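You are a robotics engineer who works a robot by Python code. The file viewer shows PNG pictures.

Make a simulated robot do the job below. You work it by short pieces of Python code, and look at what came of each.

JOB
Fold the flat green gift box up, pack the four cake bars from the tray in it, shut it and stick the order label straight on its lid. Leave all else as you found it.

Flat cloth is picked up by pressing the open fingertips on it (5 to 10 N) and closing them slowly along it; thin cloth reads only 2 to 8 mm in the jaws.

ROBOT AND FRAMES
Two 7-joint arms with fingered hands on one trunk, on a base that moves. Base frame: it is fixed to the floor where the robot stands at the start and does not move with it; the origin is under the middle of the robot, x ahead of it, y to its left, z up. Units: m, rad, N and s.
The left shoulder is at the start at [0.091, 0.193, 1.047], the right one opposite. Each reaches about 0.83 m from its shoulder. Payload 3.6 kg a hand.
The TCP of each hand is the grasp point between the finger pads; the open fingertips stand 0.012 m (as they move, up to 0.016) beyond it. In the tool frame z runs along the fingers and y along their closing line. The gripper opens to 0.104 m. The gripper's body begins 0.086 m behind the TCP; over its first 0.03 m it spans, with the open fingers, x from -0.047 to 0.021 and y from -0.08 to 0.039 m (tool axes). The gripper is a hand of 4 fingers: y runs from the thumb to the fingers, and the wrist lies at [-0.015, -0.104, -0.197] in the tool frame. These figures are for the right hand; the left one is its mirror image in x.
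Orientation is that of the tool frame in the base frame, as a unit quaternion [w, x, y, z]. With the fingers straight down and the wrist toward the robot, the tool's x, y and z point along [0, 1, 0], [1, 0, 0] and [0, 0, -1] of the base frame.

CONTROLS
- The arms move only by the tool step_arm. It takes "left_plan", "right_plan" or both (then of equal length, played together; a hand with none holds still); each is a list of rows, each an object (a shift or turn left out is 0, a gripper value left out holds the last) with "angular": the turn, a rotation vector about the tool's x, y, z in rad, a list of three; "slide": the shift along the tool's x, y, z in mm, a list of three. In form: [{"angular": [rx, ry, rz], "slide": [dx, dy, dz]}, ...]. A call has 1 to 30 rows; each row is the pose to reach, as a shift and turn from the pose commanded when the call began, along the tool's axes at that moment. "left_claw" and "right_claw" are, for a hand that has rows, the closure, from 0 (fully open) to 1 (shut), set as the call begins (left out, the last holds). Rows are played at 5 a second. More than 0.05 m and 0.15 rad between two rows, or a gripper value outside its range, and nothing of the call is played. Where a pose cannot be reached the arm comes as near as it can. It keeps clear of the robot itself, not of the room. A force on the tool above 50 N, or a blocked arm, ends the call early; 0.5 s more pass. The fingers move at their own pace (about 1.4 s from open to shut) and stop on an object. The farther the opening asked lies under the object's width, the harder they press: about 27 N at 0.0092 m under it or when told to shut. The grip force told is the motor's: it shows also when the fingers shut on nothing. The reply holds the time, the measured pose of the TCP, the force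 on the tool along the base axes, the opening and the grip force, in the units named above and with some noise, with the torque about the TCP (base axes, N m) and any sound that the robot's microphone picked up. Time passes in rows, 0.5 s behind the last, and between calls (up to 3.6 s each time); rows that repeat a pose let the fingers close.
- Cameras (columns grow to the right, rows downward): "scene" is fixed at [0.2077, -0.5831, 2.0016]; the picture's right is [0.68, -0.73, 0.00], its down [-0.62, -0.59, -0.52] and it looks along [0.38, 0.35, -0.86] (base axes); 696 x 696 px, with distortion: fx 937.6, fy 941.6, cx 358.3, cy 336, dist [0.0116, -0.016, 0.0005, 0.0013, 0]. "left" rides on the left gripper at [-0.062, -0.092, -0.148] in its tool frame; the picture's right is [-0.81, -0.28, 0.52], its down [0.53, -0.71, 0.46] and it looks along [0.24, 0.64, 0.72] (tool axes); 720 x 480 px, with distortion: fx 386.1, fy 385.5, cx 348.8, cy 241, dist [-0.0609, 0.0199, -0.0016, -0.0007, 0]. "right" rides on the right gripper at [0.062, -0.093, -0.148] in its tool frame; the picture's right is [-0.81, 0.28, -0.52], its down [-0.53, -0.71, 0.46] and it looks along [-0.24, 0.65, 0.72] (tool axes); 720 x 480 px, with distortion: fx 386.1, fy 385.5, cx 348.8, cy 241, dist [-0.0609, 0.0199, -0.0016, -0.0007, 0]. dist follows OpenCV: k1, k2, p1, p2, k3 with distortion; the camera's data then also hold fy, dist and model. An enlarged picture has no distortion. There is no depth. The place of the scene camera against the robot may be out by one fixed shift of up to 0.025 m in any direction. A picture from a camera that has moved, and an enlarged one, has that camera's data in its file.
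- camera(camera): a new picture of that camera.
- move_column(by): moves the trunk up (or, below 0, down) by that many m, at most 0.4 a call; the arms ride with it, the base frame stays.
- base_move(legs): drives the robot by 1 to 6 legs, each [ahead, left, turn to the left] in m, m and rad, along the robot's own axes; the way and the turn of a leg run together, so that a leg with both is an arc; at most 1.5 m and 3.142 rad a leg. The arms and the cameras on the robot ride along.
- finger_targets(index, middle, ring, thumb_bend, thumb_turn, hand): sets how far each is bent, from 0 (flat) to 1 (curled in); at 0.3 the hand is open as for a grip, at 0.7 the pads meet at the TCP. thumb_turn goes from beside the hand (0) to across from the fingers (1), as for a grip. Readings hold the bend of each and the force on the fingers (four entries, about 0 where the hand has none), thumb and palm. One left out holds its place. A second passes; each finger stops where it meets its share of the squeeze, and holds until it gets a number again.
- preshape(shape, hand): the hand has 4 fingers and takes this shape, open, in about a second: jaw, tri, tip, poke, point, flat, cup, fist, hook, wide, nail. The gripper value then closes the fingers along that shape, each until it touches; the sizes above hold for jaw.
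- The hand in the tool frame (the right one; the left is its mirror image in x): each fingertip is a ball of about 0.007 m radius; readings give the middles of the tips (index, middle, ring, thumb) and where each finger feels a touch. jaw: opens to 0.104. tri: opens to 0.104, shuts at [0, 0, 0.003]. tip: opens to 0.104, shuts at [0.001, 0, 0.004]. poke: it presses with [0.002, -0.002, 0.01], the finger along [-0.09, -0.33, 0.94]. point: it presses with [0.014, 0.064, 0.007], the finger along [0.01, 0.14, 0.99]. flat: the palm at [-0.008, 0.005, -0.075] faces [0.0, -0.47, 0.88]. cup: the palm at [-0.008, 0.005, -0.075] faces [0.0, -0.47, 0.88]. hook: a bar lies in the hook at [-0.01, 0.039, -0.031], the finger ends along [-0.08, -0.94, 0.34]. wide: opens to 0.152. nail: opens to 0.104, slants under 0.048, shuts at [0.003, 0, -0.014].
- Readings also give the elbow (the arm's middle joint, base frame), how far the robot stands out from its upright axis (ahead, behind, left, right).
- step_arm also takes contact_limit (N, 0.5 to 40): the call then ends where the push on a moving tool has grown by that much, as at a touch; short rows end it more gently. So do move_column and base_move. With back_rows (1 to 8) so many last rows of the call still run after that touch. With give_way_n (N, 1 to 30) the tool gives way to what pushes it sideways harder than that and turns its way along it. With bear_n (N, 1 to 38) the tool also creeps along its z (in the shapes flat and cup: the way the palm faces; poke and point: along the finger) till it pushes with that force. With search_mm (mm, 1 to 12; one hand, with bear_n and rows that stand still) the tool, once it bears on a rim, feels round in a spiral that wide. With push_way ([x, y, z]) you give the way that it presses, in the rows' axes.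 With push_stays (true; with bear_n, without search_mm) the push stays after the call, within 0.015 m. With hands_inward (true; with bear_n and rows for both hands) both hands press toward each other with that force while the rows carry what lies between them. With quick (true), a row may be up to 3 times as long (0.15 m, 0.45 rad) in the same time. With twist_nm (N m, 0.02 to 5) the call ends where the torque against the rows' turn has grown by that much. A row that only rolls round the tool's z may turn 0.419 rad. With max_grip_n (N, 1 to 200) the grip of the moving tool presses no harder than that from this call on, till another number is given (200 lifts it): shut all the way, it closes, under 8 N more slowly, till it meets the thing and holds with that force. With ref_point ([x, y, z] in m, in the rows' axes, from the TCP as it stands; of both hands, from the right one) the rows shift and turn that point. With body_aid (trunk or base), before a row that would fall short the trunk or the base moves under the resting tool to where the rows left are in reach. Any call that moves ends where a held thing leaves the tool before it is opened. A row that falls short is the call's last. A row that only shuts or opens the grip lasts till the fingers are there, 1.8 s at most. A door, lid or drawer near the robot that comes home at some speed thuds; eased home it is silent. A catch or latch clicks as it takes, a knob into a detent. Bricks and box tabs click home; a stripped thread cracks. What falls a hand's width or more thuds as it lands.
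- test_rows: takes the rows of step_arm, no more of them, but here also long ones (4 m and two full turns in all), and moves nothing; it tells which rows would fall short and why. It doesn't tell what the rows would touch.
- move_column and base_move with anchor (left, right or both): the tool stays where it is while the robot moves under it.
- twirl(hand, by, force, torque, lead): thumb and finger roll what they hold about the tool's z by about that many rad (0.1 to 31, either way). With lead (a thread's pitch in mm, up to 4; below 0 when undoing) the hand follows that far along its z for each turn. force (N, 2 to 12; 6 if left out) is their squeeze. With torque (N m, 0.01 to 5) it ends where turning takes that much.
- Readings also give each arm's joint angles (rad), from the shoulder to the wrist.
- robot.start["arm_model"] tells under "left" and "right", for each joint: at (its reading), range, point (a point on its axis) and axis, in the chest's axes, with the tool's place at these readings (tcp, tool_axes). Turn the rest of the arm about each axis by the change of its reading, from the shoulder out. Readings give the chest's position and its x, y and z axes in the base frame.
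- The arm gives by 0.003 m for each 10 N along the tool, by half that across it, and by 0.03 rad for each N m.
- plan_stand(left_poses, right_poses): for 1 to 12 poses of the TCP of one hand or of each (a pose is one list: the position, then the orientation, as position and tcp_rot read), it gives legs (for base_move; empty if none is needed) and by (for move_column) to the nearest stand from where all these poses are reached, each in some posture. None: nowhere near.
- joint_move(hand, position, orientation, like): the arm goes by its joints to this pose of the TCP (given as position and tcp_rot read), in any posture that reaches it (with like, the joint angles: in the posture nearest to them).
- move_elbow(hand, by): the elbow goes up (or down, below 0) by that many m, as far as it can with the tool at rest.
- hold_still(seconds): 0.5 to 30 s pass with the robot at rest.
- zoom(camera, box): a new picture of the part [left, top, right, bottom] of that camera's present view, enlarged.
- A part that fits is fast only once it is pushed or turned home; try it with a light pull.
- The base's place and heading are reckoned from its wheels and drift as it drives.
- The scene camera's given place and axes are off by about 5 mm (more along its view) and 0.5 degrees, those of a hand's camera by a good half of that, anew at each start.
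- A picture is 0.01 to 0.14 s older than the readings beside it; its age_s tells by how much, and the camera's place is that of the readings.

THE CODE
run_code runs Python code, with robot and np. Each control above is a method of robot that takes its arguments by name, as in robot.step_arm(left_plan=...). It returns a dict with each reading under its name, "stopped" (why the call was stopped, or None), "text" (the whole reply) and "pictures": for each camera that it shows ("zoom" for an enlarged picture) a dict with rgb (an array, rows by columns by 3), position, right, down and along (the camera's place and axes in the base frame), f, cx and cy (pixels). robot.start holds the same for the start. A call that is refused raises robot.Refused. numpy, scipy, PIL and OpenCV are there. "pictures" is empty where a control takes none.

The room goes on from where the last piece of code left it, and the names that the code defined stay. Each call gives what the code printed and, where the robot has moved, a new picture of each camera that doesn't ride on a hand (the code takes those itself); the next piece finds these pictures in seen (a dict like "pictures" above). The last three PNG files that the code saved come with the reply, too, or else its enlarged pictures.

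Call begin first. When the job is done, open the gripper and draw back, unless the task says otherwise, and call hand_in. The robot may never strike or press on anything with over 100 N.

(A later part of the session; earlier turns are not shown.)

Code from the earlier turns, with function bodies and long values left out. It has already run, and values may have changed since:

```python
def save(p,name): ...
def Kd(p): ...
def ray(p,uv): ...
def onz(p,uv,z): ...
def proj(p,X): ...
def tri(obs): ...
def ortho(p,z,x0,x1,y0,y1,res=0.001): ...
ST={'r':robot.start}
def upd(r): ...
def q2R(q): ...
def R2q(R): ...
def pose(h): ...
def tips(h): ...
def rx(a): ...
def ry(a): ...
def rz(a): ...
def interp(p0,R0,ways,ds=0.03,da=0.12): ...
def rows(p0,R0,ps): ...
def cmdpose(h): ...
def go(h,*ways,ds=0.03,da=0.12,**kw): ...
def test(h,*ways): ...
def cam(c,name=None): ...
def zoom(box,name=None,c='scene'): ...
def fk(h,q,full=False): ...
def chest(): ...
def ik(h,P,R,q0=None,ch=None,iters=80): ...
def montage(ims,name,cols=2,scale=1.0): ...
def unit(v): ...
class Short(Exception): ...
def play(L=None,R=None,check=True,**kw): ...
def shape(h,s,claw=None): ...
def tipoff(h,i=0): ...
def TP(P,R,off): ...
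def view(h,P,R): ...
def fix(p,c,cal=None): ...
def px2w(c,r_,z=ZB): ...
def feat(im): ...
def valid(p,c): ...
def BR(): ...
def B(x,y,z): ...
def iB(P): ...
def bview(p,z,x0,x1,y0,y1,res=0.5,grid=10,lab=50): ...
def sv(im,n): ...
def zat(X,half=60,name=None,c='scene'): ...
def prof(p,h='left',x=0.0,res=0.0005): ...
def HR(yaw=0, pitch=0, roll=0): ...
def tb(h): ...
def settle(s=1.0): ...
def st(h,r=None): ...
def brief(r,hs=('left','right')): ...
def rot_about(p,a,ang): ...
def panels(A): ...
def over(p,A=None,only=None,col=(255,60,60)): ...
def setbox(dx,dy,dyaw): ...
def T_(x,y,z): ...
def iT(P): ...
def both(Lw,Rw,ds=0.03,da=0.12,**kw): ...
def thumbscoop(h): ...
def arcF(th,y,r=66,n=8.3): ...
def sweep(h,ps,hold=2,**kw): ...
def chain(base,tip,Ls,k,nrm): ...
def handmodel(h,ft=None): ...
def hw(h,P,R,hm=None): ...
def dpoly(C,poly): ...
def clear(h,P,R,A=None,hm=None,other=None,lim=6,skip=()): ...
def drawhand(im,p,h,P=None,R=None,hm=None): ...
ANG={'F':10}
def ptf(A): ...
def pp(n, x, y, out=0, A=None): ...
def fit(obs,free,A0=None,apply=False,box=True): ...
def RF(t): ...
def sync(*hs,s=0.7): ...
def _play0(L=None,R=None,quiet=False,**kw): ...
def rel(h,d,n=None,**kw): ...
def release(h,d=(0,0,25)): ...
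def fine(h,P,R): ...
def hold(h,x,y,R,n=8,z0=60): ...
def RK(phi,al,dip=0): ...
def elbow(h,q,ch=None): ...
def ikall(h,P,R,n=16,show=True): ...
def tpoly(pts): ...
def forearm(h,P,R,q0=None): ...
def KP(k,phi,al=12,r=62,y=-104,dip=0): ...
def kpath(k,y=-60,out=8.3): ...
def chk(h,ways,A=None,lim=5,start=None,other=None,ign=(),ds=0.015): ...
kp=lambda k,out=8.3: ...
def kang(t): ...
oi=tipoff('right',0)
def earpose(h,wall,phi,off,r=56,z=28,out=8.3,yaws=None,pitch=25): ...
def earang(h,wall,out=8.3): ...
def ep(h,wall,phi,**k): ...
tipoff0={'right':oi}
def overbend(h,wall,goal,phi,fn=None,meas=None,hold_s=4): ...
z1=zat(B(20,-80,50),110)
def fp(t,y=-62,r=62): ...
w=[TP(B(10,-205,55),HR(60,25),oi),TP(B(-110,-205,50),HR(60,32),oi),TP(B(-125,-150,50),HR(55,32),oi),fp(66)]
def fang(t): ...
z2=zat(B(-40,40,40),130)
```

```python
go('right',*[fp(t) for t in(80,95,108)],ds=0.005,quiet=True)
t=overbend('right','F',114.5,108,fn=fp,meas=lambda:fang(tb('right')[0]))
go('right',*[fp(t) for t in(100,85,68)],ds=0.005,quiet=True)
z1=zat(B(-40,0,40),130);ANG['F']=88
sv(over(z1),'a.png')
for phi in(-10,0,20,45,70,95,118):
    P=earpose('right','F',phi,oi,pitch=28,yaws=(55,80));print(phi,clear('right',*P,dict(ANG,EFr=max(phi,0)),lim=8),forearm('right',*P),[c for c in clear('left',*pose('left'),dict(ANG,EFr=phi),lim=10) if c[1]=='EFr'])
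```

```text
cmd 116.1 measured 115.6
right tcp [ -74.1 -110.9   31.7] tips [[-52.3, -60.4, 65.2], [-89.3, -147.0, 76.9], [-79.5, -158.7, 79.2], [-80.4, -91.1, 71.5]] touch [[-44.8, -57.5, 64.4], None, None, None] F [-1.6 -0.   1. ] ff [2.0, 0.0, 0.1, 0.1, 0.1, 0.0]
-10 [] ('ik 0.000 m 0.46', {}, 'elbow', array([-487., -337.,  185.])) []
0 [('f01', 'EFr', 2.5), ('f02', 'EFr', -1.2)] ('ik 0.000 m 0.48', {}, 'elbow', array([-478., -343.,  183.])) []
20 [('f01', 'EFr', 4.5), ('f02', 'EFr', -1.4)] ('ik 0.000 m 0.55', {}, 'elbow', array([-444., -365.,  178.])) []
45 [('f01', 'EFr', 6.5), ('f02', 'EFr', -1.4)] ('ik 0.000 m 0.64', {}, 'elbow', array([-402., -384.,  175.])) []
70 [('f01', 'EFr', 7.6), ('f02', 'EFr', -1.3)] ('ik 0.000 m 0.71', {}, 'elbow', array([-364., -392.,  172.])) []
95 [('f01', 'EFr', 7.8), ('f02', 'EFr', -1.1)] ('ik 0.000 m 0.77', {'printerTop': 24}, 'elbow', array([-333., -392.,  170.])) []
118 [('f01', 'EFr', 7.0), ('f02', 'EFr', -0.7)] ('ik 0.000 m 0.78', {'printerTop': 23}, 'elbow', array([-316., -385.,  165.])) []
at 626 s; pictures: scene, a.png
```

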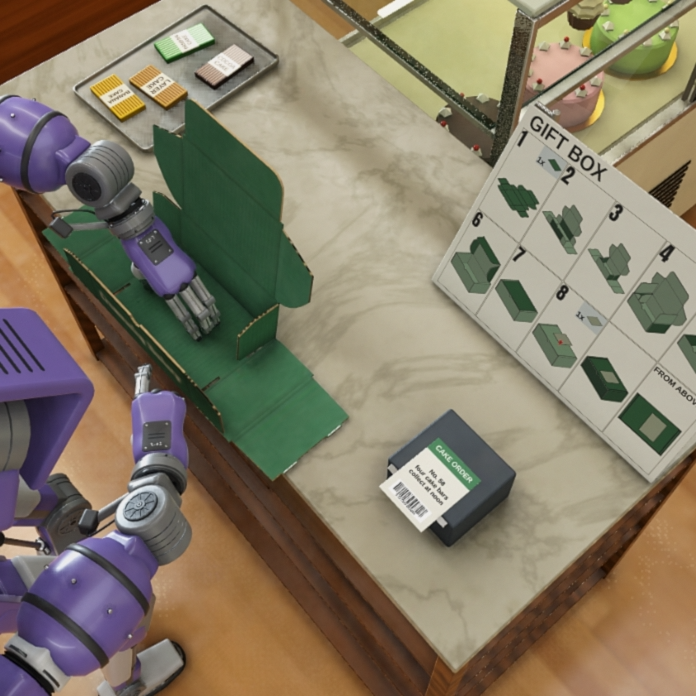

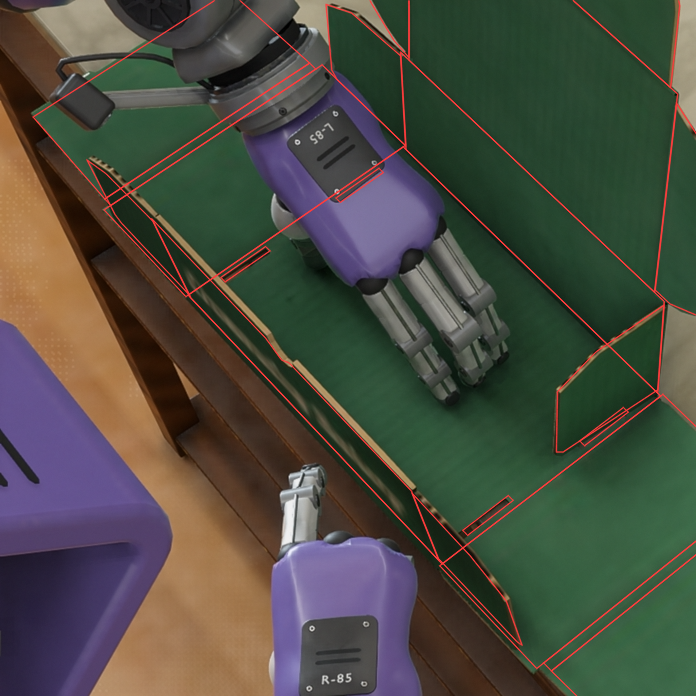

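```python
ANG['F']=89.3
def epf(h,p): return earpose(h,'F',p,tipoff0[h],pitch=26,yaws=(55,80),z=26)
w=[TP(B(-112,-150,45),HR(55,30),oi),epf('right',-12)];chk('right',w,lim=8)
go('right',*w,quiet=True);sync('right')
go('right',*[epf('right',p) for p in range(0,101,10)],ds=0.007,da=0.06)
phi=overbend('right','F',112,100,fn=lambda p:epf('right',p))
go('right',epf('right',95),epf('right',65),ds=0.006,da=0.06,quiet=True)
go('right',TP(B(-20,-190,50),HR(70,20),oi),TP(B(0,-230,130),HR(70,5),oi),quiet=True)
z2=zat(B(0,-80,50),110);sv(over(z2,dict(ANG,EFr=88,F=86)),'a.png')
```

```text
chk right 9 rows: clear
right tcp [ -17.3 -163.5    5.1] tips [[-18.0, -105.1, 32.2], [-15.0, -197.2, 54.4], [-1.2, -203.4, 57.2], [-30.5, -143.6, 43.2]] touch [[-22.0, -97.8, 29.9], None, None, None] F [-1.  -1.6  1.3] ff [0.9, 0.1, 0.1, 0.1, 0.1, 0.0]
   t 636.4 stopped: None {'left_still pressing with': 16}
cmd 108.9 measured 111.7
right tcp [ -14.7 -153.9    5.6] tips [[-17.3, -95.9, 33.0], [-11.3, -187.5, 54.9], [2.7, -193.3, 57.7], [-28.6, -134.5, 43.7]] touch [[-21.4, -87.6, 30.2], None, None, None] F [ 0.4 -0.4  0. ] ff [0.7, 0.0, 0.0, 0.0, 0.1, 0.1]
  off right [-0.1  4.5  3. ] ang 0.4
at 650 s; pictures: scene, a.png
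```

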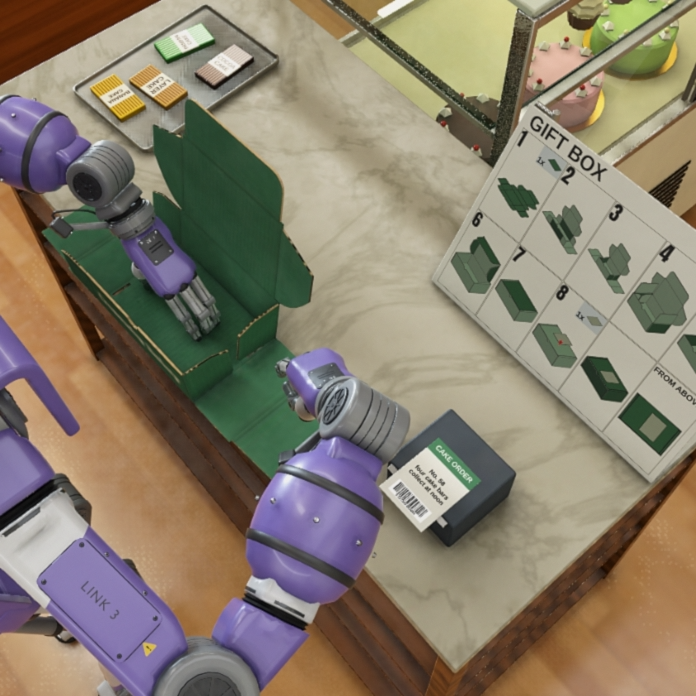

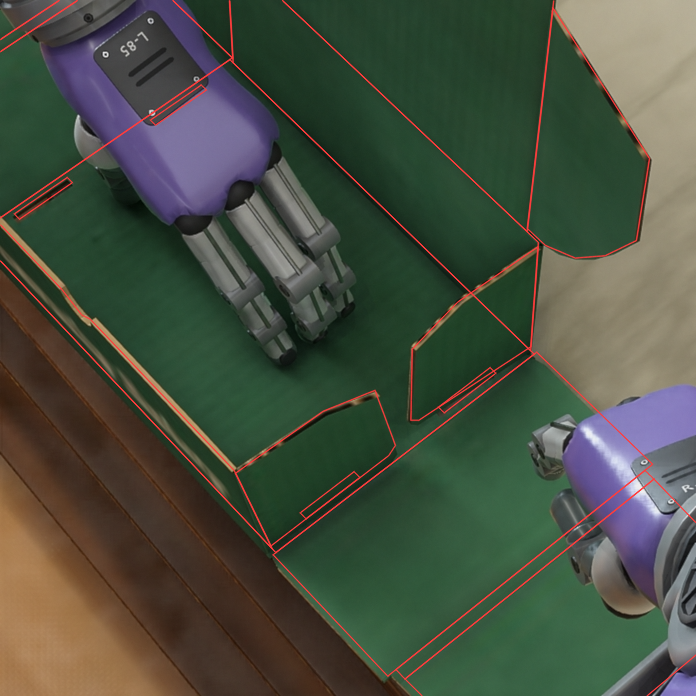

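```python
ANG.update(F=86,EFr=87)
release('left',(0,0,30))
w=[(B(-8,25,110),HR(-88,2,2)),(B(-10,230,130),HR(-70,10))];chk('left',w,lim=8)
go('left',*w,quiet=True)
upd(robot.preshape(shape='jaw',hand='right'));upd(robot.preshape(shape='point',hand='left'));sync(s=1.5)
Rr=HR(86,2,0)
w=[(B(-8,-140,120),HR(80,2)),(B(-8,-20,115),Rr),(B(-8,-20,30),Rr)];chk('right',w,lim=8)
go('right',*w,quiet=True);sync('right')
hold('right',-8,-20,Rr,n=14,z0=28)
tipoff0['left']=tipoff('left',0);print(tipoff0)
for wall,f in(('K',lambda p:ep('left','K',p)),('F',lambda p:epf('left',p))):
  for phi in(-10,0,45,95,118):
    P=f(phi);print(wall,phi,clear('left',*P,dict(ANG,**{'E'+wall+'l':max(phi,0)}),lim=7),forearm('left',*P),[c for c in clear('right',*pose('right'),dict(ANG,**{'E'+wall+'l':phi}),lim=10) if c[1][0]=='E'])
```

```text
off left [-2.8 -1.3 -7.7] ang 0.5
chk left 20 rows: clear
chk right 25 rows: clear
right tcp [ -9.1 -20.5  11.7] tips [[-11.4, 38.8, 10.3], [6.6, 37.8, 9.5], [21.7, 36.5, 13.5], [-13.5, -78.3, 8.6]] touch [None, [4.6, 41.0, 2.2], None, [-17.9, -83.9, 2.5]] F [-0.6 -0.7 12.3] ff [0.0, 3.8, 0.0, 0.1, 10.2, 0.0]
   t 674.1 stopped: None {'right_still pressing with': 14}
{'right': array([0.0142, 0.0598, 0.0032]), 'left': array([-0.0126,  0.0584,  0.0036])}
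K -10 [] ('ik 0.000 m 0.40', {}, 'elbow', array([-111.,  340.,  251.])) []
K 0 [('f00', 'EKl', 6.2), ('f01', 'EKl', -0.7), ('f02', 'EKl', -0.2)] ('ik 0.000 m 0.42', {}, 'elbow', array([-123.,  351.,  248.])) []
K 45 [('f01', 'EKl', 4.6), ('f02', 'EKl', 0.1)] ('ik 0.000 m 0.71', {}, 'elbow', array([-243.,  396.,  214.])) []
K 95 [('f02', 'EKl', 0.1)] ('ik 0.000 m 0.59', {}, 'elbow', array([-314.,  430.,  242.])) []
K 118 [('f02', 'EKl', 0.1)] ('ik 0.000 m 0.47', {}, 'elbow', array([-244.,  466.,  329.])) []
F -10 [] ('ik 0.056 m 0.02', {}, 'elbow', array([-370.,  483.,  401.])) []
F 0 [('f01', 'EFl', 4.8), ('f02', 'EFl', 0.1)] ('ik 0.056 m 0.02', {}, 'elbow', array([-364.,  484.,  400.])) []
F 45 [('f02', 'EFl', 0.1)] ('ik 0.000 m 0.64', {}, 'elbow', array([-401.,  360.,  188.])) []
F 95 [('f02', 'EFl', 0.1)] ('ik 0.000 m 0.74', {}, 'elbow', array([-334.,  381.,  190.])) []
F 118 [('f02', 'EFl', 0.1)] ('ik 0.000 m 0.74', {}, 'elbow', array([-315.,  382.,  190.])) []
at 674 s; pictures: scene
```

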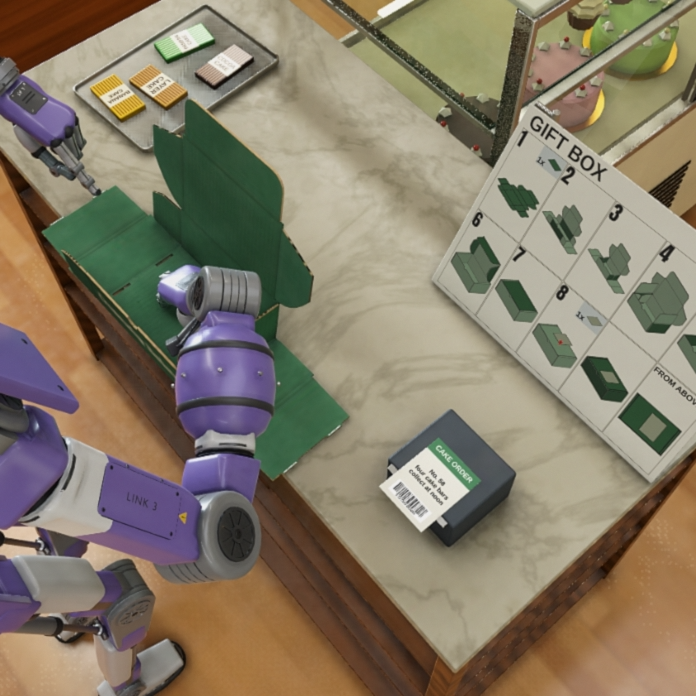

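```python
def epk(h,p): return earpose(h,'K',p,tipoff0[h],pitch=20,yaws=(105,55),z=24)
ol=tipoff0['left']
w=[TP(B(60,215,70),HR(-90,20),ol),TP(B(102,200,40),HR(-105,20),ol),epk('left',-12)];chk('left',w,lim=7)
go('left',*w,ds=0.02,quiet=True);sync('left')
go('left',*[epk('left',p) for p in range(0,101,10)],ds=0.007,da=0.06)
phi=overbend('left','K',111.5,100,fn=lambda p:epk('left',p))
go('left',epk('left',95),epk('left',65),ds=0.006,da=0.06,quiet=True)
z2=zat(B(20,80,50),110);sv(over(z2,dict(ANG,EKl=88)),'a.png')
w=[TP(B(10,205,45),HR(-60,25),ol),TP(B(-100,205,40),HR(-58,28),ol),epf('left',-12)];chk('left',w,dict(ANG,EKl=88),lim=7)
```

```text
chk left 16 rows: clear
left tcp [  6.8 161.5  17.6] tips [[22.0, 103.7, 39.3], [2.5, 188.5, 68.8], [15.4, 199.0, 72.5], [0.7, 135.7, 54.0]] touch [[21.9, 95.2, 33.9], None, None, None] F [-0.   0.6  0.8] ff [0.9, 0.0, 0.0, 0.0, 0.0, 0.0]
   t 686.9 stopped: None {'right_still pressing with': 14}
cmd 107.2 measured 113.5
left tcp [  6.1 153.   17.6] tips [[25.7, 95.6, 39.0], [-0.0, 179.8, 68.7], [12.2, 191.0, 72.5], [1.3, 127.0, 54.0]] touch [[24.4, 86.2, 35.9], None, None, None] F [-0.1  0.5  0.1] ff [0.5, 0.1, 0.0, 0.0, 0.0, 0.0]
chk left 16 rows: clear
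at 699 s; pictures: scene, a.png
```

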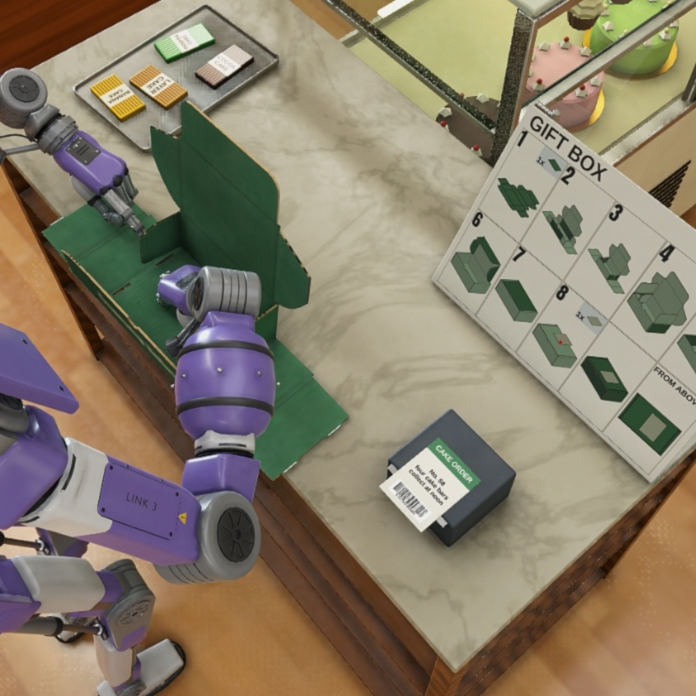

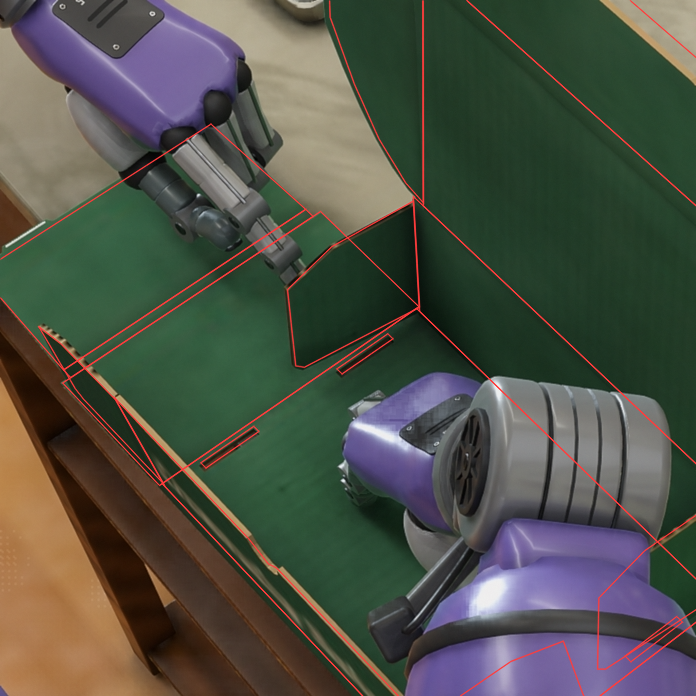

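```python
ANG.update(EKl=88,K=82.3,Lid=-2)
go('left',*w,ds=0.02,quiet=True);sync('left')
go('left',*[epf('left',p) for p in range(0,101,10)],ds=0.007,da=0.06)
phi=overbend('left','F',112,100,fn=lambda p:epf('left',p))
go('left',epf('left',95),epf('left',65),ds=0.006,da=0.06,quiet=True)
go('left',TP(B(-20,200,50),HR(-70,20),ol),TP(B(-10,230,110),HR(-70,10),ol),quiet=True)
ANG.update(EFl=88)
z2=zat(B(0,80,50),110);sv(over(z2),'a.png')
p1=fix(cam('left'),'left');sv(over(p1),'b.png')
```

```text
left tcp [-18.9 163.3   7.6] tips [[-19.1, 105.5, 34.6], [-17.5, 195.3, 56.0], [-2.5, 202.4, 59.5], [-32.6, 143.6, 45.6]] touch [[-21.6, 96.7, 32.5], None, None, None] F [0.2 1.  0.4] ff [0.9, 0.0, 0.0, 0.1, 0.0, 0.1]
   t 711.0 stopped: None {'right_still pressing with': 14}
cmd 109.5 measured 111.7
left tcp [-17.  153.7   6.9] tips [[-20.8, 96.7, 33.1], [-14.4, 185.6, 55.3], [0.9, 192.2, 58.8], [-31.4, 134.4, 45.0]] touch [[-23.5, 88.3, 30.3], None, None, None] F [ 0.   0.5 -0.1] ff [0.5, 0.1, 0.0, 0.1, 0.0, 0.0]
at 726 s; pictures: scene, a.png, b.png
```

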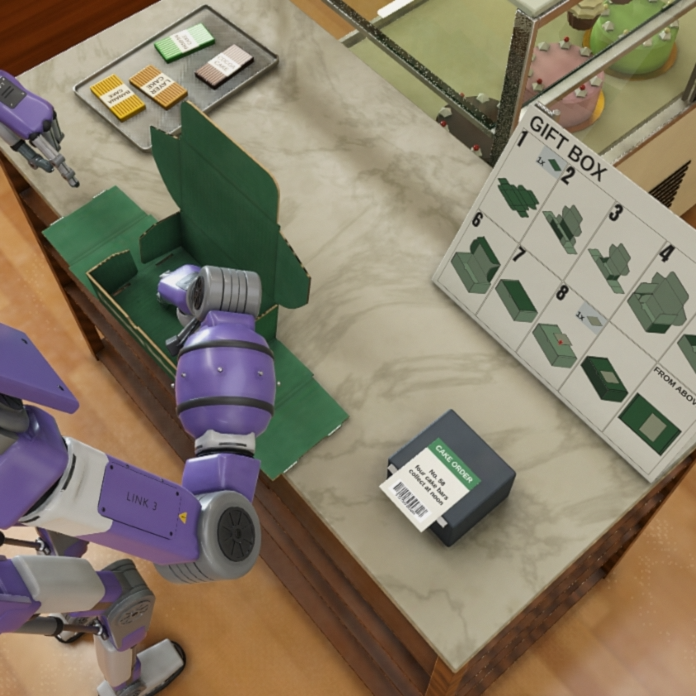

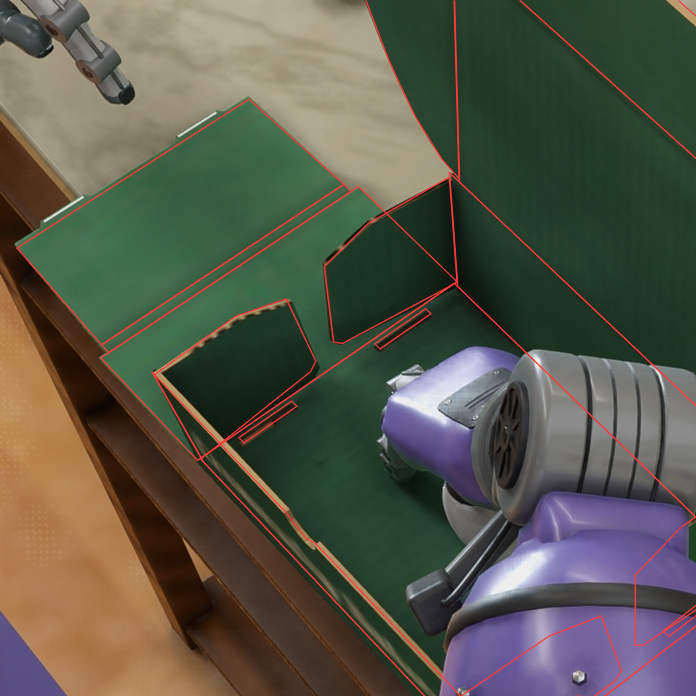

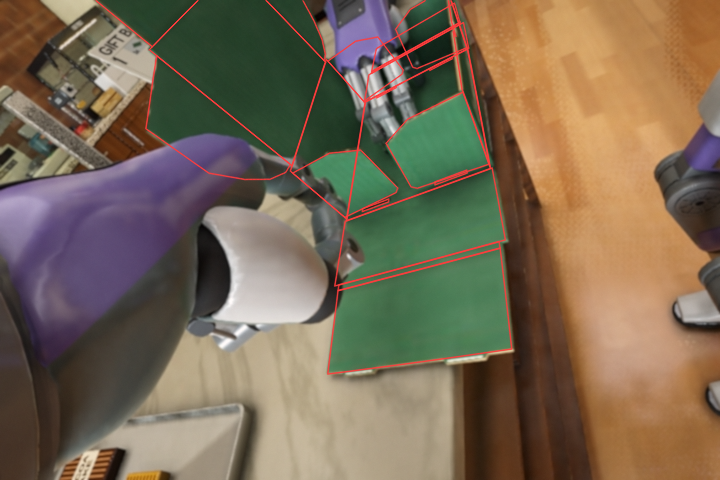

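```python
def paddle(h,i=0.3,m=0.3,r_=0.3):
    upd(robot.preshape(shape='flat',hand=h));settle(1.5);upd(robot.finger_targets(hand=h,index=i,middle=m,ring=r_));settle(1.5);print(h,ST['r'][h+'_fingertips'])
release('right',(0,0,30))
w=[(B(-8,-20,115),HR(86,2,0)),(B(-20,-70,150),HR(80,2,0))];chk('right',w,lim=6)
go('right',*w,quiet=True)
paddle('right');thumbscoop('left');sync()
om=tipoff('right',1);Rr=HR(84,8,0)
w=[TP(B(2,-28,100),Rr,om),TP(B(2,-28,18),Rr,om)];chk('right',w,lim=8)
def side(h,O,S,I,r,out=8.3,x=0):
    s=1 if h=='left' else -1;n='l' if s>0 else 'r';A=dict(ANG,**{'O'+n:O,'S'+n:S,'I'+n:I})
    return pp('I'+n,x,s*(196.5+r),out,A),A
ot=tipoff('left',3)
def scoop(h,O,b,x,pitch,r=62):
    q,A=side(h,O,b/2,b/2,r,x=x);s=1 if h=='left' else -1
    return TP(B(*q),HR(-s*80,pitch),tipoff(h,3)),A
SC=[(-3,0,-53,22),(4,8,-53,22),(15,18,-50,22),(30,24,-40,22),(45,24,-30,20),(60,24,-22,18),(75,24,-15,15),(90,24,-12,12),(90,44,-12,10),(90,64,-12,6)]
oth=hw('right',*w[-1])
for c in SC:
    P,A=scoop('left',*c);print(c,clear('left',*P,A,lim=6,other=oth),forearm('left',*P))
```

```text
off right [-2.5 -2.7 -8.1] ang 0.5
chk right 11 rows: clear
right [[0.0057, 0.059, 0.0034], [-0.0107, 0.0602, 0.0036], [-0.0267, 0.0599, 0.0005], [0.0412, 0.0554, -0.0465]]
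left nail [[-0.001, 0.0277, -0.0139], [0.0088, -0.0038, -0.0463], [0.0247, -0.0076, -0.0557], [-0.0004, -0.0285, -0.0147]] [0.63, 0.93, 0.95, 0.42, 1.0]
[[-0.0048, -0.0067, -0.0572], [0.01, -0.0068, -0.0562], [0.0246, -0.0097, -0.0626], [-0.0004, -0.0285, -0.0147]]
chk right 10 rows: t0-EFr 4@9
(-3, 0, -53, 22) [('t1', 'Il', 0.7), ('t2', 'Il', -1.9)] ('ik 0.000 m 0.74', {}, 'elbow', array([-341.,  395.,  203.]))
(4, 8, -53, 22) [('t1', 'Il', 4.4), ('t2', 'Il', 0.1)] ('ik 0.000 m 0.74', {}, 'elbow', array([-345.,  404.,  213.]))
(15, 18, -50, 22) [('t2', 'Il', 0.1)] ('ik 0.000 m 0.64', {}, 'elbow', array([-345.,  414.,  225.]))
(30, 24, -40, 22) [('t2', 'Il', 0.1)] ('ik 0.000 m 0.53', {}, 'elbow', array([-333.,  423.,  234.]))
(45, 24, -30, 20) [('t2', 'Il', 0.1)] ('ik 0.000 m 0.19', {}, 'elbow', array([-229.,  479.,  426.]))
(60, 24, -22, 18) [('t2', 'Il', 0.1)] ('ik 0.000 m 0.26', {}, 'elbow', array([-206.,  471.,  435.]))
(75, 24, -15, 15) [('t2', 'Il', 0.1)] ('ik 0.000 m 0.24', {}, 'elbow', array([-168.,  454.,  449.]))
(90, 24, -12, 12) [('t2', 'Il', 0.1)] ('ik 0.000 m 0.25', {}, 'elbow', array([-122.,  423.,  469.]))
(90, 44, -12, 10) [('t2', 'Il', 0.0)] ('ik 0.000 m 0.27', {}, 'elbow', array([-91., 391., 486.]))
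(90, 64, -12, 6) [('t2', 'Il', 0.0)] ('ik 0.001 m 0.02', {}, 'elbow', array([-53., 328., 520.]))
at 745 s; pictures: scene
```

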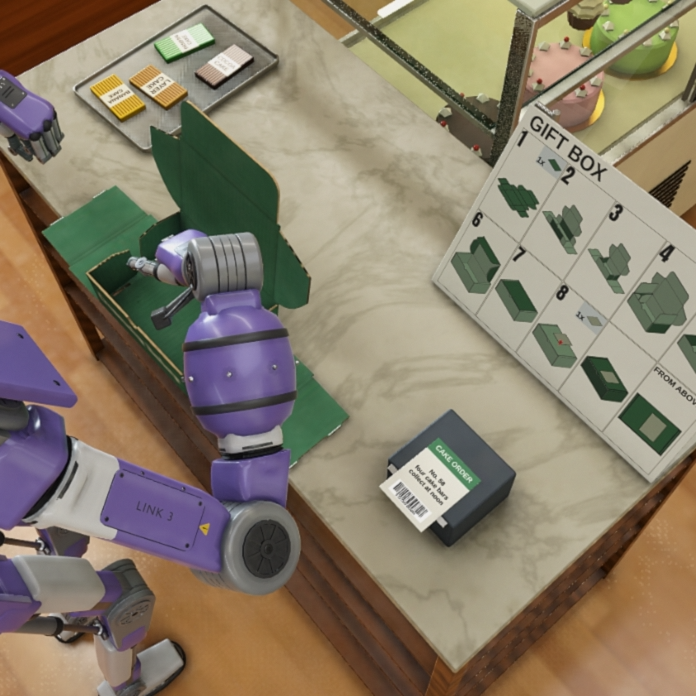

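```python
Rr=HR(84,2,0)
def press(h,P,R,off,n=14):
    go(h,TP(B(P[0],P[1],22),R,off),quiet=True);sync(h)
    go(h,TP(B(P[0],P[1],4),R,off),ds=0.002,contact_limit=3,quiet=True)
    return play(**{h[0].upper():[cmdpose(h)]*8},bear_n=n,push_stays=True)
go('right',TP(B(2,-24,100),Rr,om),quiet=True);press('right',(2,-24),Rr,om,16)
SC=[(-3,0,-53,22),(4,8,-53,22),(15,18,-50,22),(30,24,-40,22),(45,24,-30,22),(60,24,-22,22),(75,24,-15,22),(90,24,-10,22),(90,44,-8,22),(90,64,-8,20)]
R=HR(-80,22)
w=[TP(B(-55,295,60),R,ot),TP(B(-55,292,-15),R,ot),TP(B(-55,260,-15),R,ot)];chk('left',w,lim=6)
go('left',*w[:2],ds=0.02,quiet=True);sync('left');go('left',w[2],ds=0.01)
p1=fix(cam('left'),'left');sv(over(p1),'b.png')
```

```text
off right [ 0.8 -2.1  4.7] ang 0.1
  off right [-3.1 -2.7  6.2] ang 0.2
right tcp [-12.9 -82.2   9.8] tips [[-12.4, -22.8, 10.2], [4.0, -21.8, 10.9], [19.9, -25.5, 13.4], [-48.8, -25.9, 59.5]] touch [None, [2.6, -18.3, 3.2], None, None] F [-2.4 -3.3 13.4] ff [0.1, 14.3, 0.1, 0.0, 0.1, 0.0]
   t 752.2 stopped: None {'right_still pressing with': 16}
chk left 14 rows: clear
left tcp [-46.3 230.1 -18.6] tips [[-56.5, 255.9, 32.7], [-41.0, 258.8, 30.9], [-27.4, 266.3, 35.8], [-52.0, 261.5, -15.7]] touch None F [ 1.  -0.  -0.8] ff [0.0, 0.1, 0.0, 0.1, 0.0, 0.0]
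   t 757.0 stopped: None {'right_still pressing with': 16}
at 757 s; pictures: scene, b.png
```

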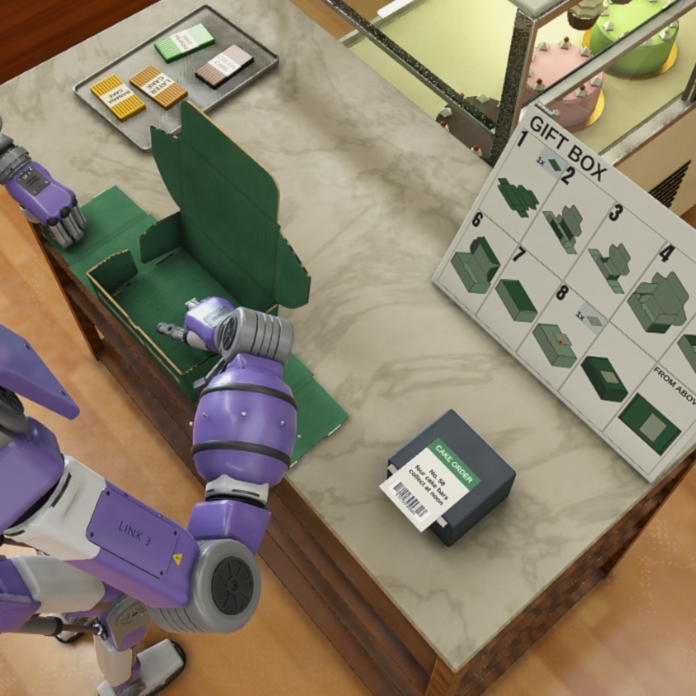

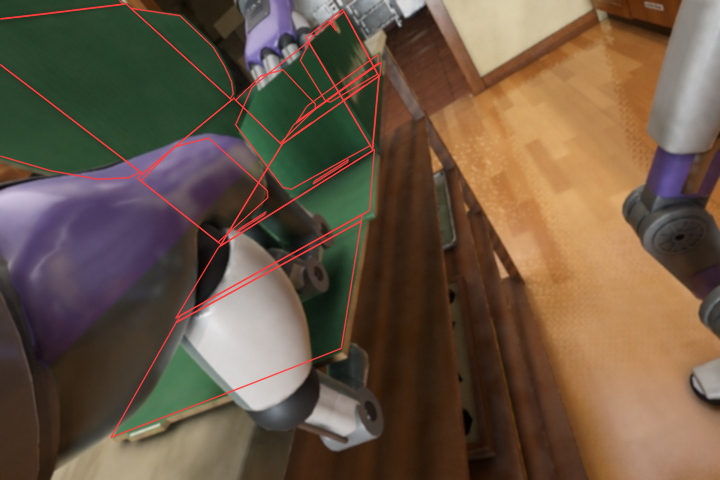

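```python
go('left',*[scoop('left',*c)[0] for c in SC[:5]],ds=0.008)
z2=zat(B(0,150,70),110);sv(over(z2,scoop('left',*SC[4])[1]),'a.png')
p1=fix(cam('left'),'left');sv(over(p1,scoop('left',*SC[4])[1]),'b.png');st('right')
```

```text
left tcp [-22.  170.7 112.8] tips [[-33.3, 196.8, 164.0], [-18.0, 199.5, 162.8], [-3.4, 206.9, 167.2], [-27.9, 202.1, 115.7]] touch [None, None, None, [-28.8, 196.1, 118.4]] F [-0.   1.7 -1.1] ff [0.1, 0.0, 0.0, 0.0, 0.7, 0.0]
   t 761.7 stopped: None {'right_still pressing with': 16}
right tcp [-13.  -80.1   9.3] tips [[-12.9, -21.4, 10.5], [3.8, -21.2, 10.9], [19.8, -23.5, 13.4], [-49.0, -24.1, 59.3]] touch [None, [1.7, -17.9, 3.2], None, None] F [-1.7 -0.7 13.7] ff [0.0, 13.6, 0.0, 0.1, 0.0, 0.0]
at 762 s; pictures: scene, a.png, b.png
```

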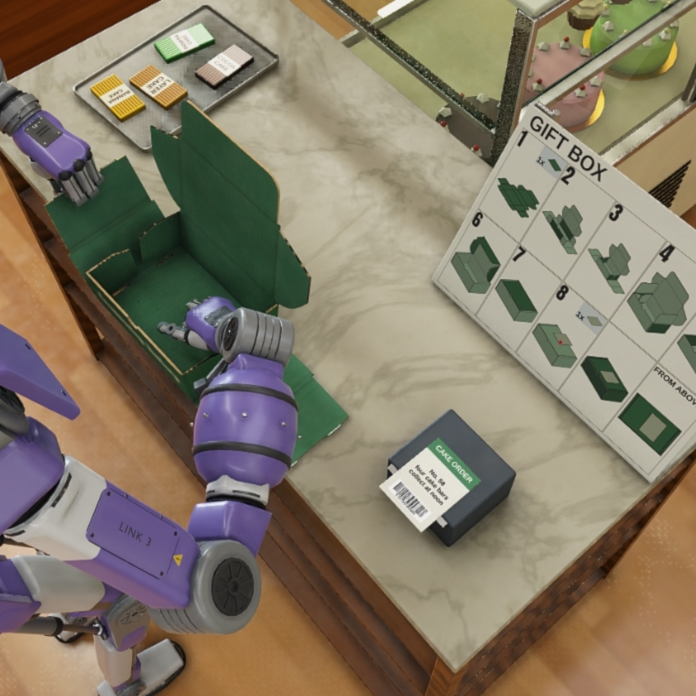

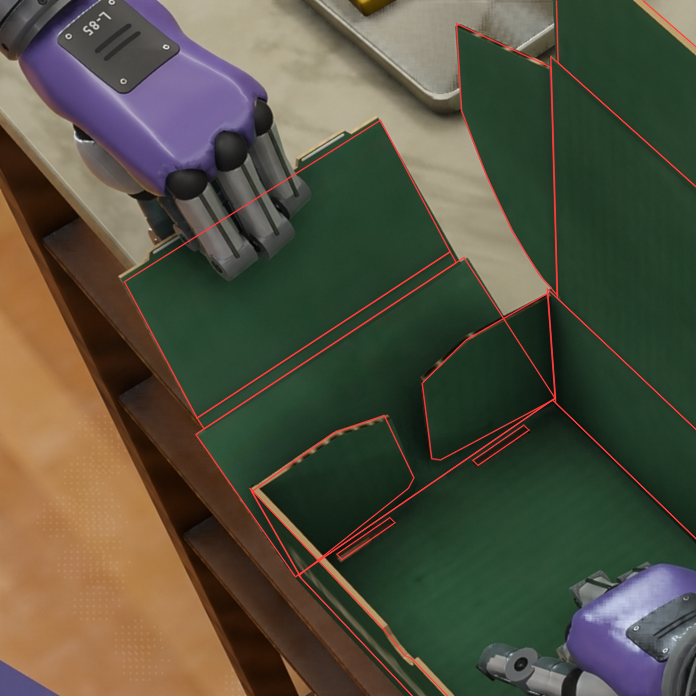

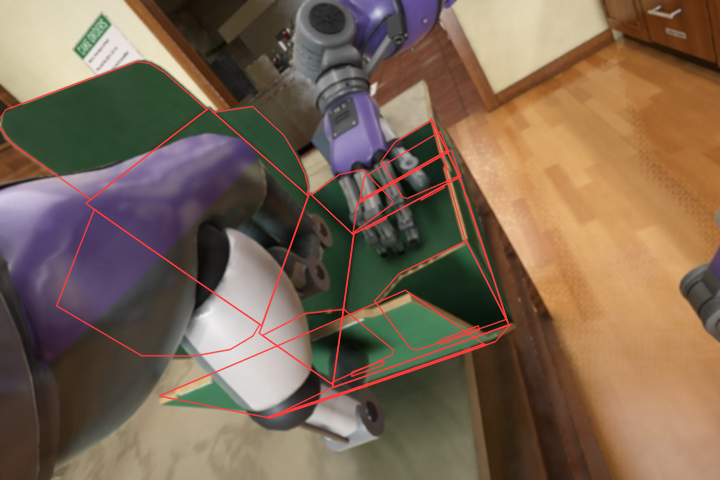

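```python
go('left',*[scoop('left',*c)[0] for c in SC[5:8]],ds=0.008)
z1=zat(B(0,110,70),110)
go('left',*[scoop('left',*c)[0] for c in SC[8:]],ds=0.008);settle(2);st('left')
z2=zat(B(0,110,70),110);montage([over(z1,scoop('left',*SC[7])[1]),over(z2,scoop('left',*SC[9])[1])],'m.png')
```

```text
left tcp [ -2.6  63.  143.9] tips [[-13.8, 89.1, 195.1], [2.7, 92.0, 194.6], [16.2, 99.1, 198.3], [-8.4, 94.4, 146.8]] touch [None, None, None, [-13.8, 86.0, 141.4]] F [0.2 2.2 0.9] ff [0.1, 0.1, 0.0, 0.0, 1.6, 0.1]
   t 765.4 stopped: None {'right_still pressing with': 16}
left tcp [ -0.3  25.7 115.9] tips [[-11.4, 50.1, 167.9], [4.1, 52.7, 167.3], [18.6, 60.0, 171.5], [-6.0, 57.0, 119.9]] touch [None, None, None, [-11.1, 49.5, 114.9]] F [1.1 0.6 2. ] ff [0.1, 0.0, 0.0, 0.0, 1.3, 0.1]
   t 767.1 stopped: None {'right_still pressing with': 16}
left tcp [ -0.5  25.4 116.1] tips [[-11.6, 49.8, 168.1], [3.9, 52.4, 167.5], [18.4, 59.7, 171.7], [-6.2, 56.7, 120.1]] touch [None, None, None, [-10.8, 48.8, 115.4]] F [-0.1  0.9  1.1] ff [0.0, 0.0, 0.1, 0.1, 1.4, 0.1]
at 769 s; pictures: scene, m.png
```

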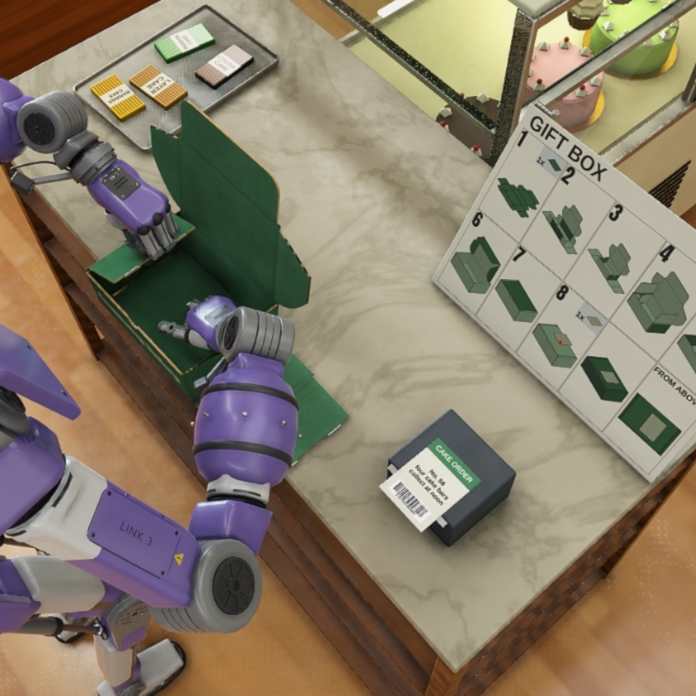

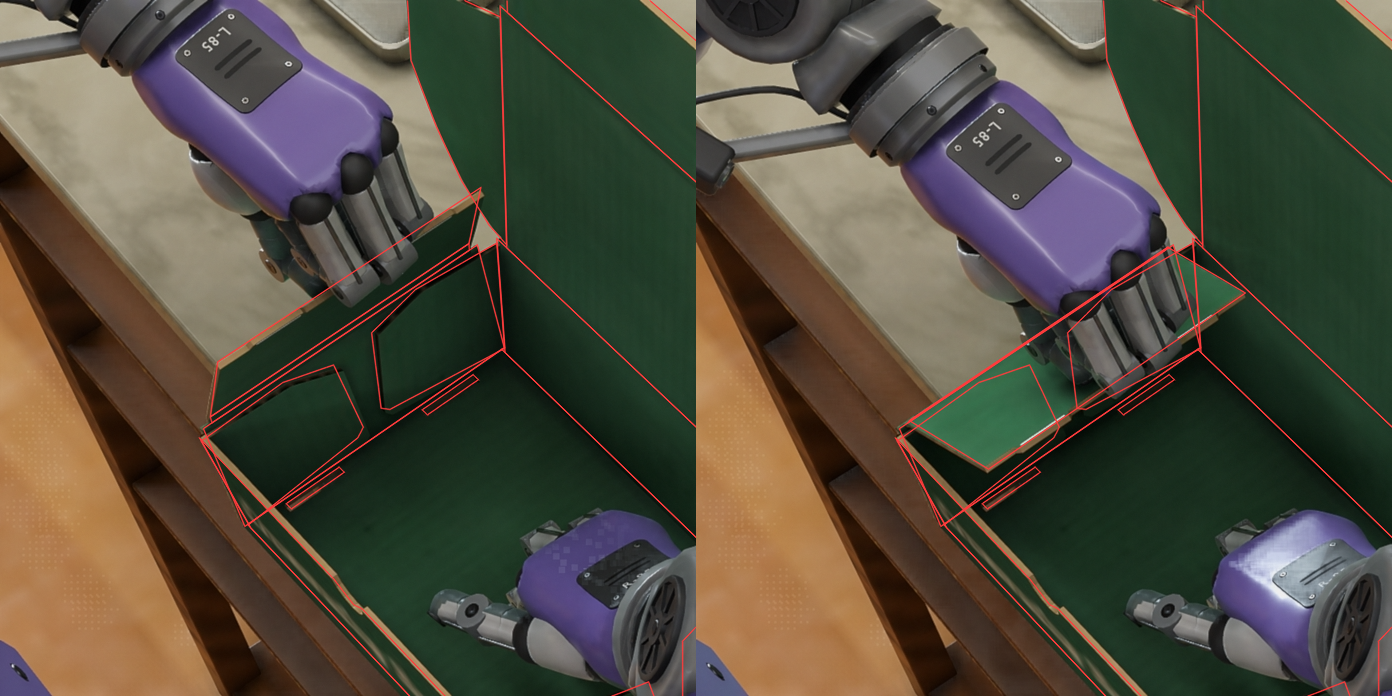

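```python
go('left',*[scoop('left',*c)[0] for c in (SC[8],SC[7],SC[6],(58,20,-15,22),(48,20,-15,22))],ds=0.015,quiet=True)
rel('left',(0,30,5),quiet=True)
z2=zat(B(0,130,70),110);sv(over(z2,dict(ANG,Ol=65,Sl=7,Il=7)),'a.png')
rel('left',(0,20,20),quiet=True)
upd(robot.preshape(shape='jaw',hand='left'))
JAW={}
for c in(0.9,0.8,0.7,0.6,0.5,0.4,0.3):
    r=play(L=[cmdpose('left')]*6,left_claw=c,check=False,quiet=True);r=settle(0.8);JAW[c]=np.array(r['left_fingertips']);print(c,r['left_opening'],(JAW[c]*1000).tolist())
```

```text
off left [ 3.9  1.5 -0.1] ang 0.3
  off left [4.2 1.  0. ] ang 0.2
0.9 0.0095 [[-5.5, 11.799999999999999, 4.1000000000000005], [9.5, 12.5, 4.5], [26.5, 12.9, -0.2], [0.5, -13.6, 3.0]]
  off left [ 4.6  1.4 -0.2] ang 0.2
0.8 0.0187 [[-6.2, 17.8, 4.2], [10.4, 17.4, 4.3], [27.2, 18.1, 0.3], [-0.3, -18.599999999999998, 3.0]]
  off left [4.4 1.3 0.1] ang 0.2
0.7 0.0291 [[-5.8, 22.8, 4.2], [11.9, 21.9, 3.9], [27.099999999999998, 23.900000000000002, 0.0], [0.5, -22.2, 3.6]]
  off left [4.3 1.  0. ] ang 0.2
0.6 0.0393 [[-6.1000000000000005, 28.6, 4.6], [11.4, 27.599999999999998, 4.0], [27.400000000000002, 28.299999999999997, -0.9], [-0.4, -28.400000000000002, 2.9]]
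  off left [ 4.1  1.2 -0.1] ang 0.2
0.5 0.0508 [[-5.5, 32.4, 4.3], [11.1, 33.0, 4.4], [26.9, 33.099999999999994, 0.1], [1.0, -33.9, 3.0]]
  off left [ 4.4  1.4 -0.1] ang 0.2
0.4 0.0621 [[-6.1000000000000005, 37.3, 3.7], [11.5, 38.6, 3.7], [27.400000000000002, 38.699999999999996, -0.1], [0.4, -39.300000000000004, 3.1]]
  off left [4.3 1.4 0.1] ang 0.2
0.3 0.0727 [[-5.8999999999999995, 42.9, 4.4], [12.0, 43.1, 4.5], [26.200000000000003, 43.8, 0.7], [-0.4, -43.8, 3.5]]
at 796 s; pictures: scene, a.png
```

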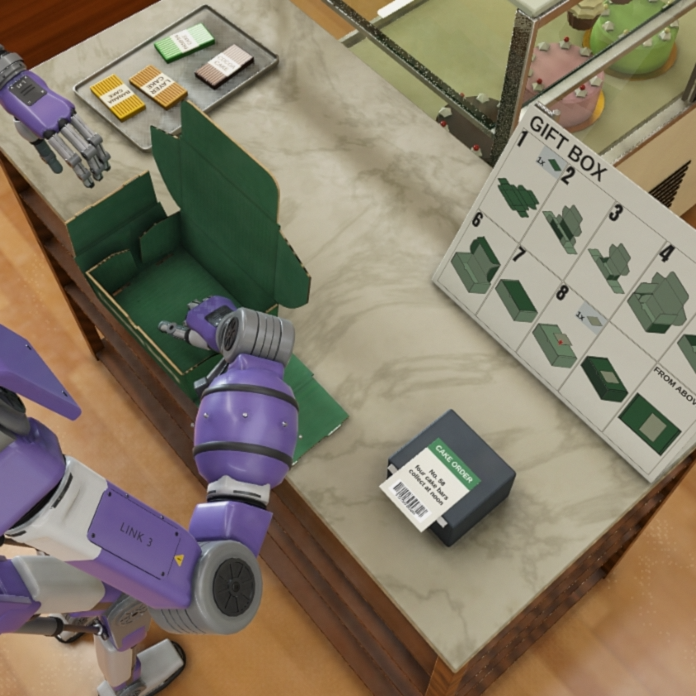

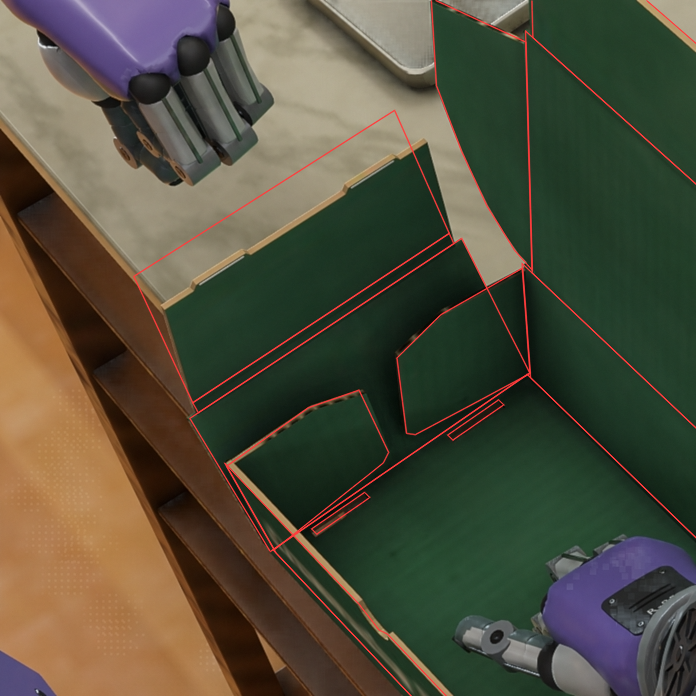

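```python
ANG.update(Ol=66,Sl=14,Il=14);sync('left')
def jawft(h,c):
    w=(59.5-52*c)/1000;m=1 if h=='left' else -1
    return np.array([[-0.006*m,w,0.0042],[0.011*m,w,0.0042],[0.027*m,w+0.0005,0.0],[0,-w-0.0003,0.003]])
def rollpose(h,O,b,pitch,sthumb=None,claw=0.4,r=55,x=3):
    s=1 if h=='left' else -1;q,A=side(h,O,b/2,b/2,r,x=x);R=HR(-s*90,pitch)
    if sthumb is not None:
        claw=float(np.clip((59.5-(sthumb-s*q[1])/np.cos(np.radians(pitch))/2)/52,0,1))
    ft=jawft(h,claw);P,R=TP(B(*q),R,ft[1])
    return (P,R),claw,A,ft
RO=[(60,22,32,None),(75,35,30,None),(90,45,22,None),(90,70,10,None),(90,90,0,None),(90,108,-4,None),(90,115,-6,121),(90,130,-12,120.3),(90,145,-17,120.3),(90,160,-20,120.3),(90,172,-22,120.3),(90,180,-22,120.3)]
q=None
for c in RO:
    P,cl,A,ft=rollpose('left',*c);hm=handmodel('left',ft);q,e,m=ik('left',*P,q)
    print(c,round(cl,2),np.round(iB(P[0]+ft[[1,3]]@P[1].T)).tolist(),clear('left',*P,A,hm,lim=4),round(e,3),round(m,2))
```

```text
(60, 22, 32, None) 0.4 [[3.0, 169.0, 128.0], [-8.0, 236.0, 88.0]] [('f01', 'Il', 1.3), ('f02', 'Il', 0.1), ('f11', 'Il', -5.7), ('f12', 'Il', -5.2), ('f21', 'Il', -0.4), ('f22', 'Il', 0.1)] 0.0 0.55
(75, 35, 30, None) 0.4 [[3.0, 121.0, 138.0], [-8.0, 189.0, 100.0]] [('f02', 'Il', 0.0), ('f11', 'Il', 2.2), ('f12', 'Il', 0.0), ('f22', 'Il', 2.9)] 0.0 0.65
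(90, 45, 22, None) 0.4 [[3.0, 77.0, 130.0], [-8.0, 149.0, 102.0]] [('f02', 'Il', 0.0), ('f12', 'Il', 0.0), ('f22', 'Il', 3.7)] 0.0 0.51
(90, 70, 10, None) 0.4 [[3.0, 60.0, 111.0], [-8.0, 136.0, 99.0]] [('f02', 'Il', 0.0), ('f12', 'Il', 0.0)] 0.0 0.43
(90, 90, 0, None) 0.4 [[3.0, 53.0, 92.0], [-8.0, 130.0, 93.0]] [('f02', 'Il', 0.0), ('f12', 'Il', 0.0)] 0.0 0.4
(90, 108, -4, None) 0.4 [[3.0, 52.0, 74.0], [-8.0, 130.0, 81.0]] [('f02', 'Il', 0.1), ('f12', 'Il', 0.1)] 0.0 0.41
(90, 115, -6, 121) 0.49 [[3.0, 54.0, 67.0], [-8.0, 121.0, 76.0]] [('t2', 'Ol', 0.9), ('t2', 'Sl', 1.8), ('f02', 'Il', 0.1), ('f12', 'Il', 0.0)] 0.0 0.41
(90, 130, -12, 120.3) 0.54 [[3.0, 59.0, 53.0], [-8.0, 120.0, 68.0]] [('t2', 'EFl', 0.5), ('t2', 'Ol', 0.1), ('t2', 'Sl', 2.0), ('f02', 'Il', 0.1), ('f12', 'Il', 0.1), ('f22', 'Il', 4.0)] 0.0 0.42
(90, 145, -17, 120.3) 0.62 [[3.0, 68.0, 41.0], [-8.0, 120.0, 59.0]] [('t2', 'EFl', 0.1), ('t1', 'Ol', 1.8), ('t2', 'Ol', -0.0), ('t1', 'Sl', 1.8), ('t2', 'Sl', 2.3), ('f02', 'Il', 0.1), ('f12', 'Il', 0.1), ('f22', 'Il', 3.7)] 0.0 0.44
(90, 160, -20, 120.3) 0.73 [[3.0, 79.0, 32.0], [-8.0, 120.0, 48.0]] [('t1', 'EFl', 2.3), ('t2', 'EFl', 0.0), ('t1', 'Ol', -1.0), ('t2', 'Ol', -0.1), ('t1', 'Sl', -1.0), ('f02', 'Il', 0.1), ('f12', 'Il', 0.1), ('f22', 'Il', 3.1)] 0.0 0.46
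(90, 172, -22, 120.3) 0.83 [[3.0, 90.0, 27.0], [-8.0, 120.0, 40.0]] [('t1', 'EFl', -0.1), ('t2', 'EFl', -0.0), ('t0', 'Ol', 3.2), ('t1', 'Ol', -3.3), ('t2', 'Ol', -0.1), ('t0', 'Sl', 3.2), ('t1', 'Sl', -3.3), ('f02', 'Il', 0.1), ('f12', 'Il', 0.1), ('f22', 'Il', 2.6), ('t1', 'Il', 2.5)] 0.0 0.47
(90, 180, -22, 120.3) 0.91 [[3.0, 98.0, 25.0], [-8.0, 120.0, 35.0]] [('t1', 'EFl', -1.1), ('t2', 'EFl', 0.0), ('t0', 'Ol', -1.3), ('t1', 'Ol', -3.8), ('t2', 'Ol', -0.1), ('t0', 'Sl', -1.3), ('t1', 'Sl', -3.8), ('f02', 'Il', 0.0), ('f12', 'Il', 0.0), ('f22', 'Il', 2.1), ('t0', 'Il', 2.0), ('t1', 'Il', 2.1)] 0.0 0.47
at 797 s; pictures: scene
```

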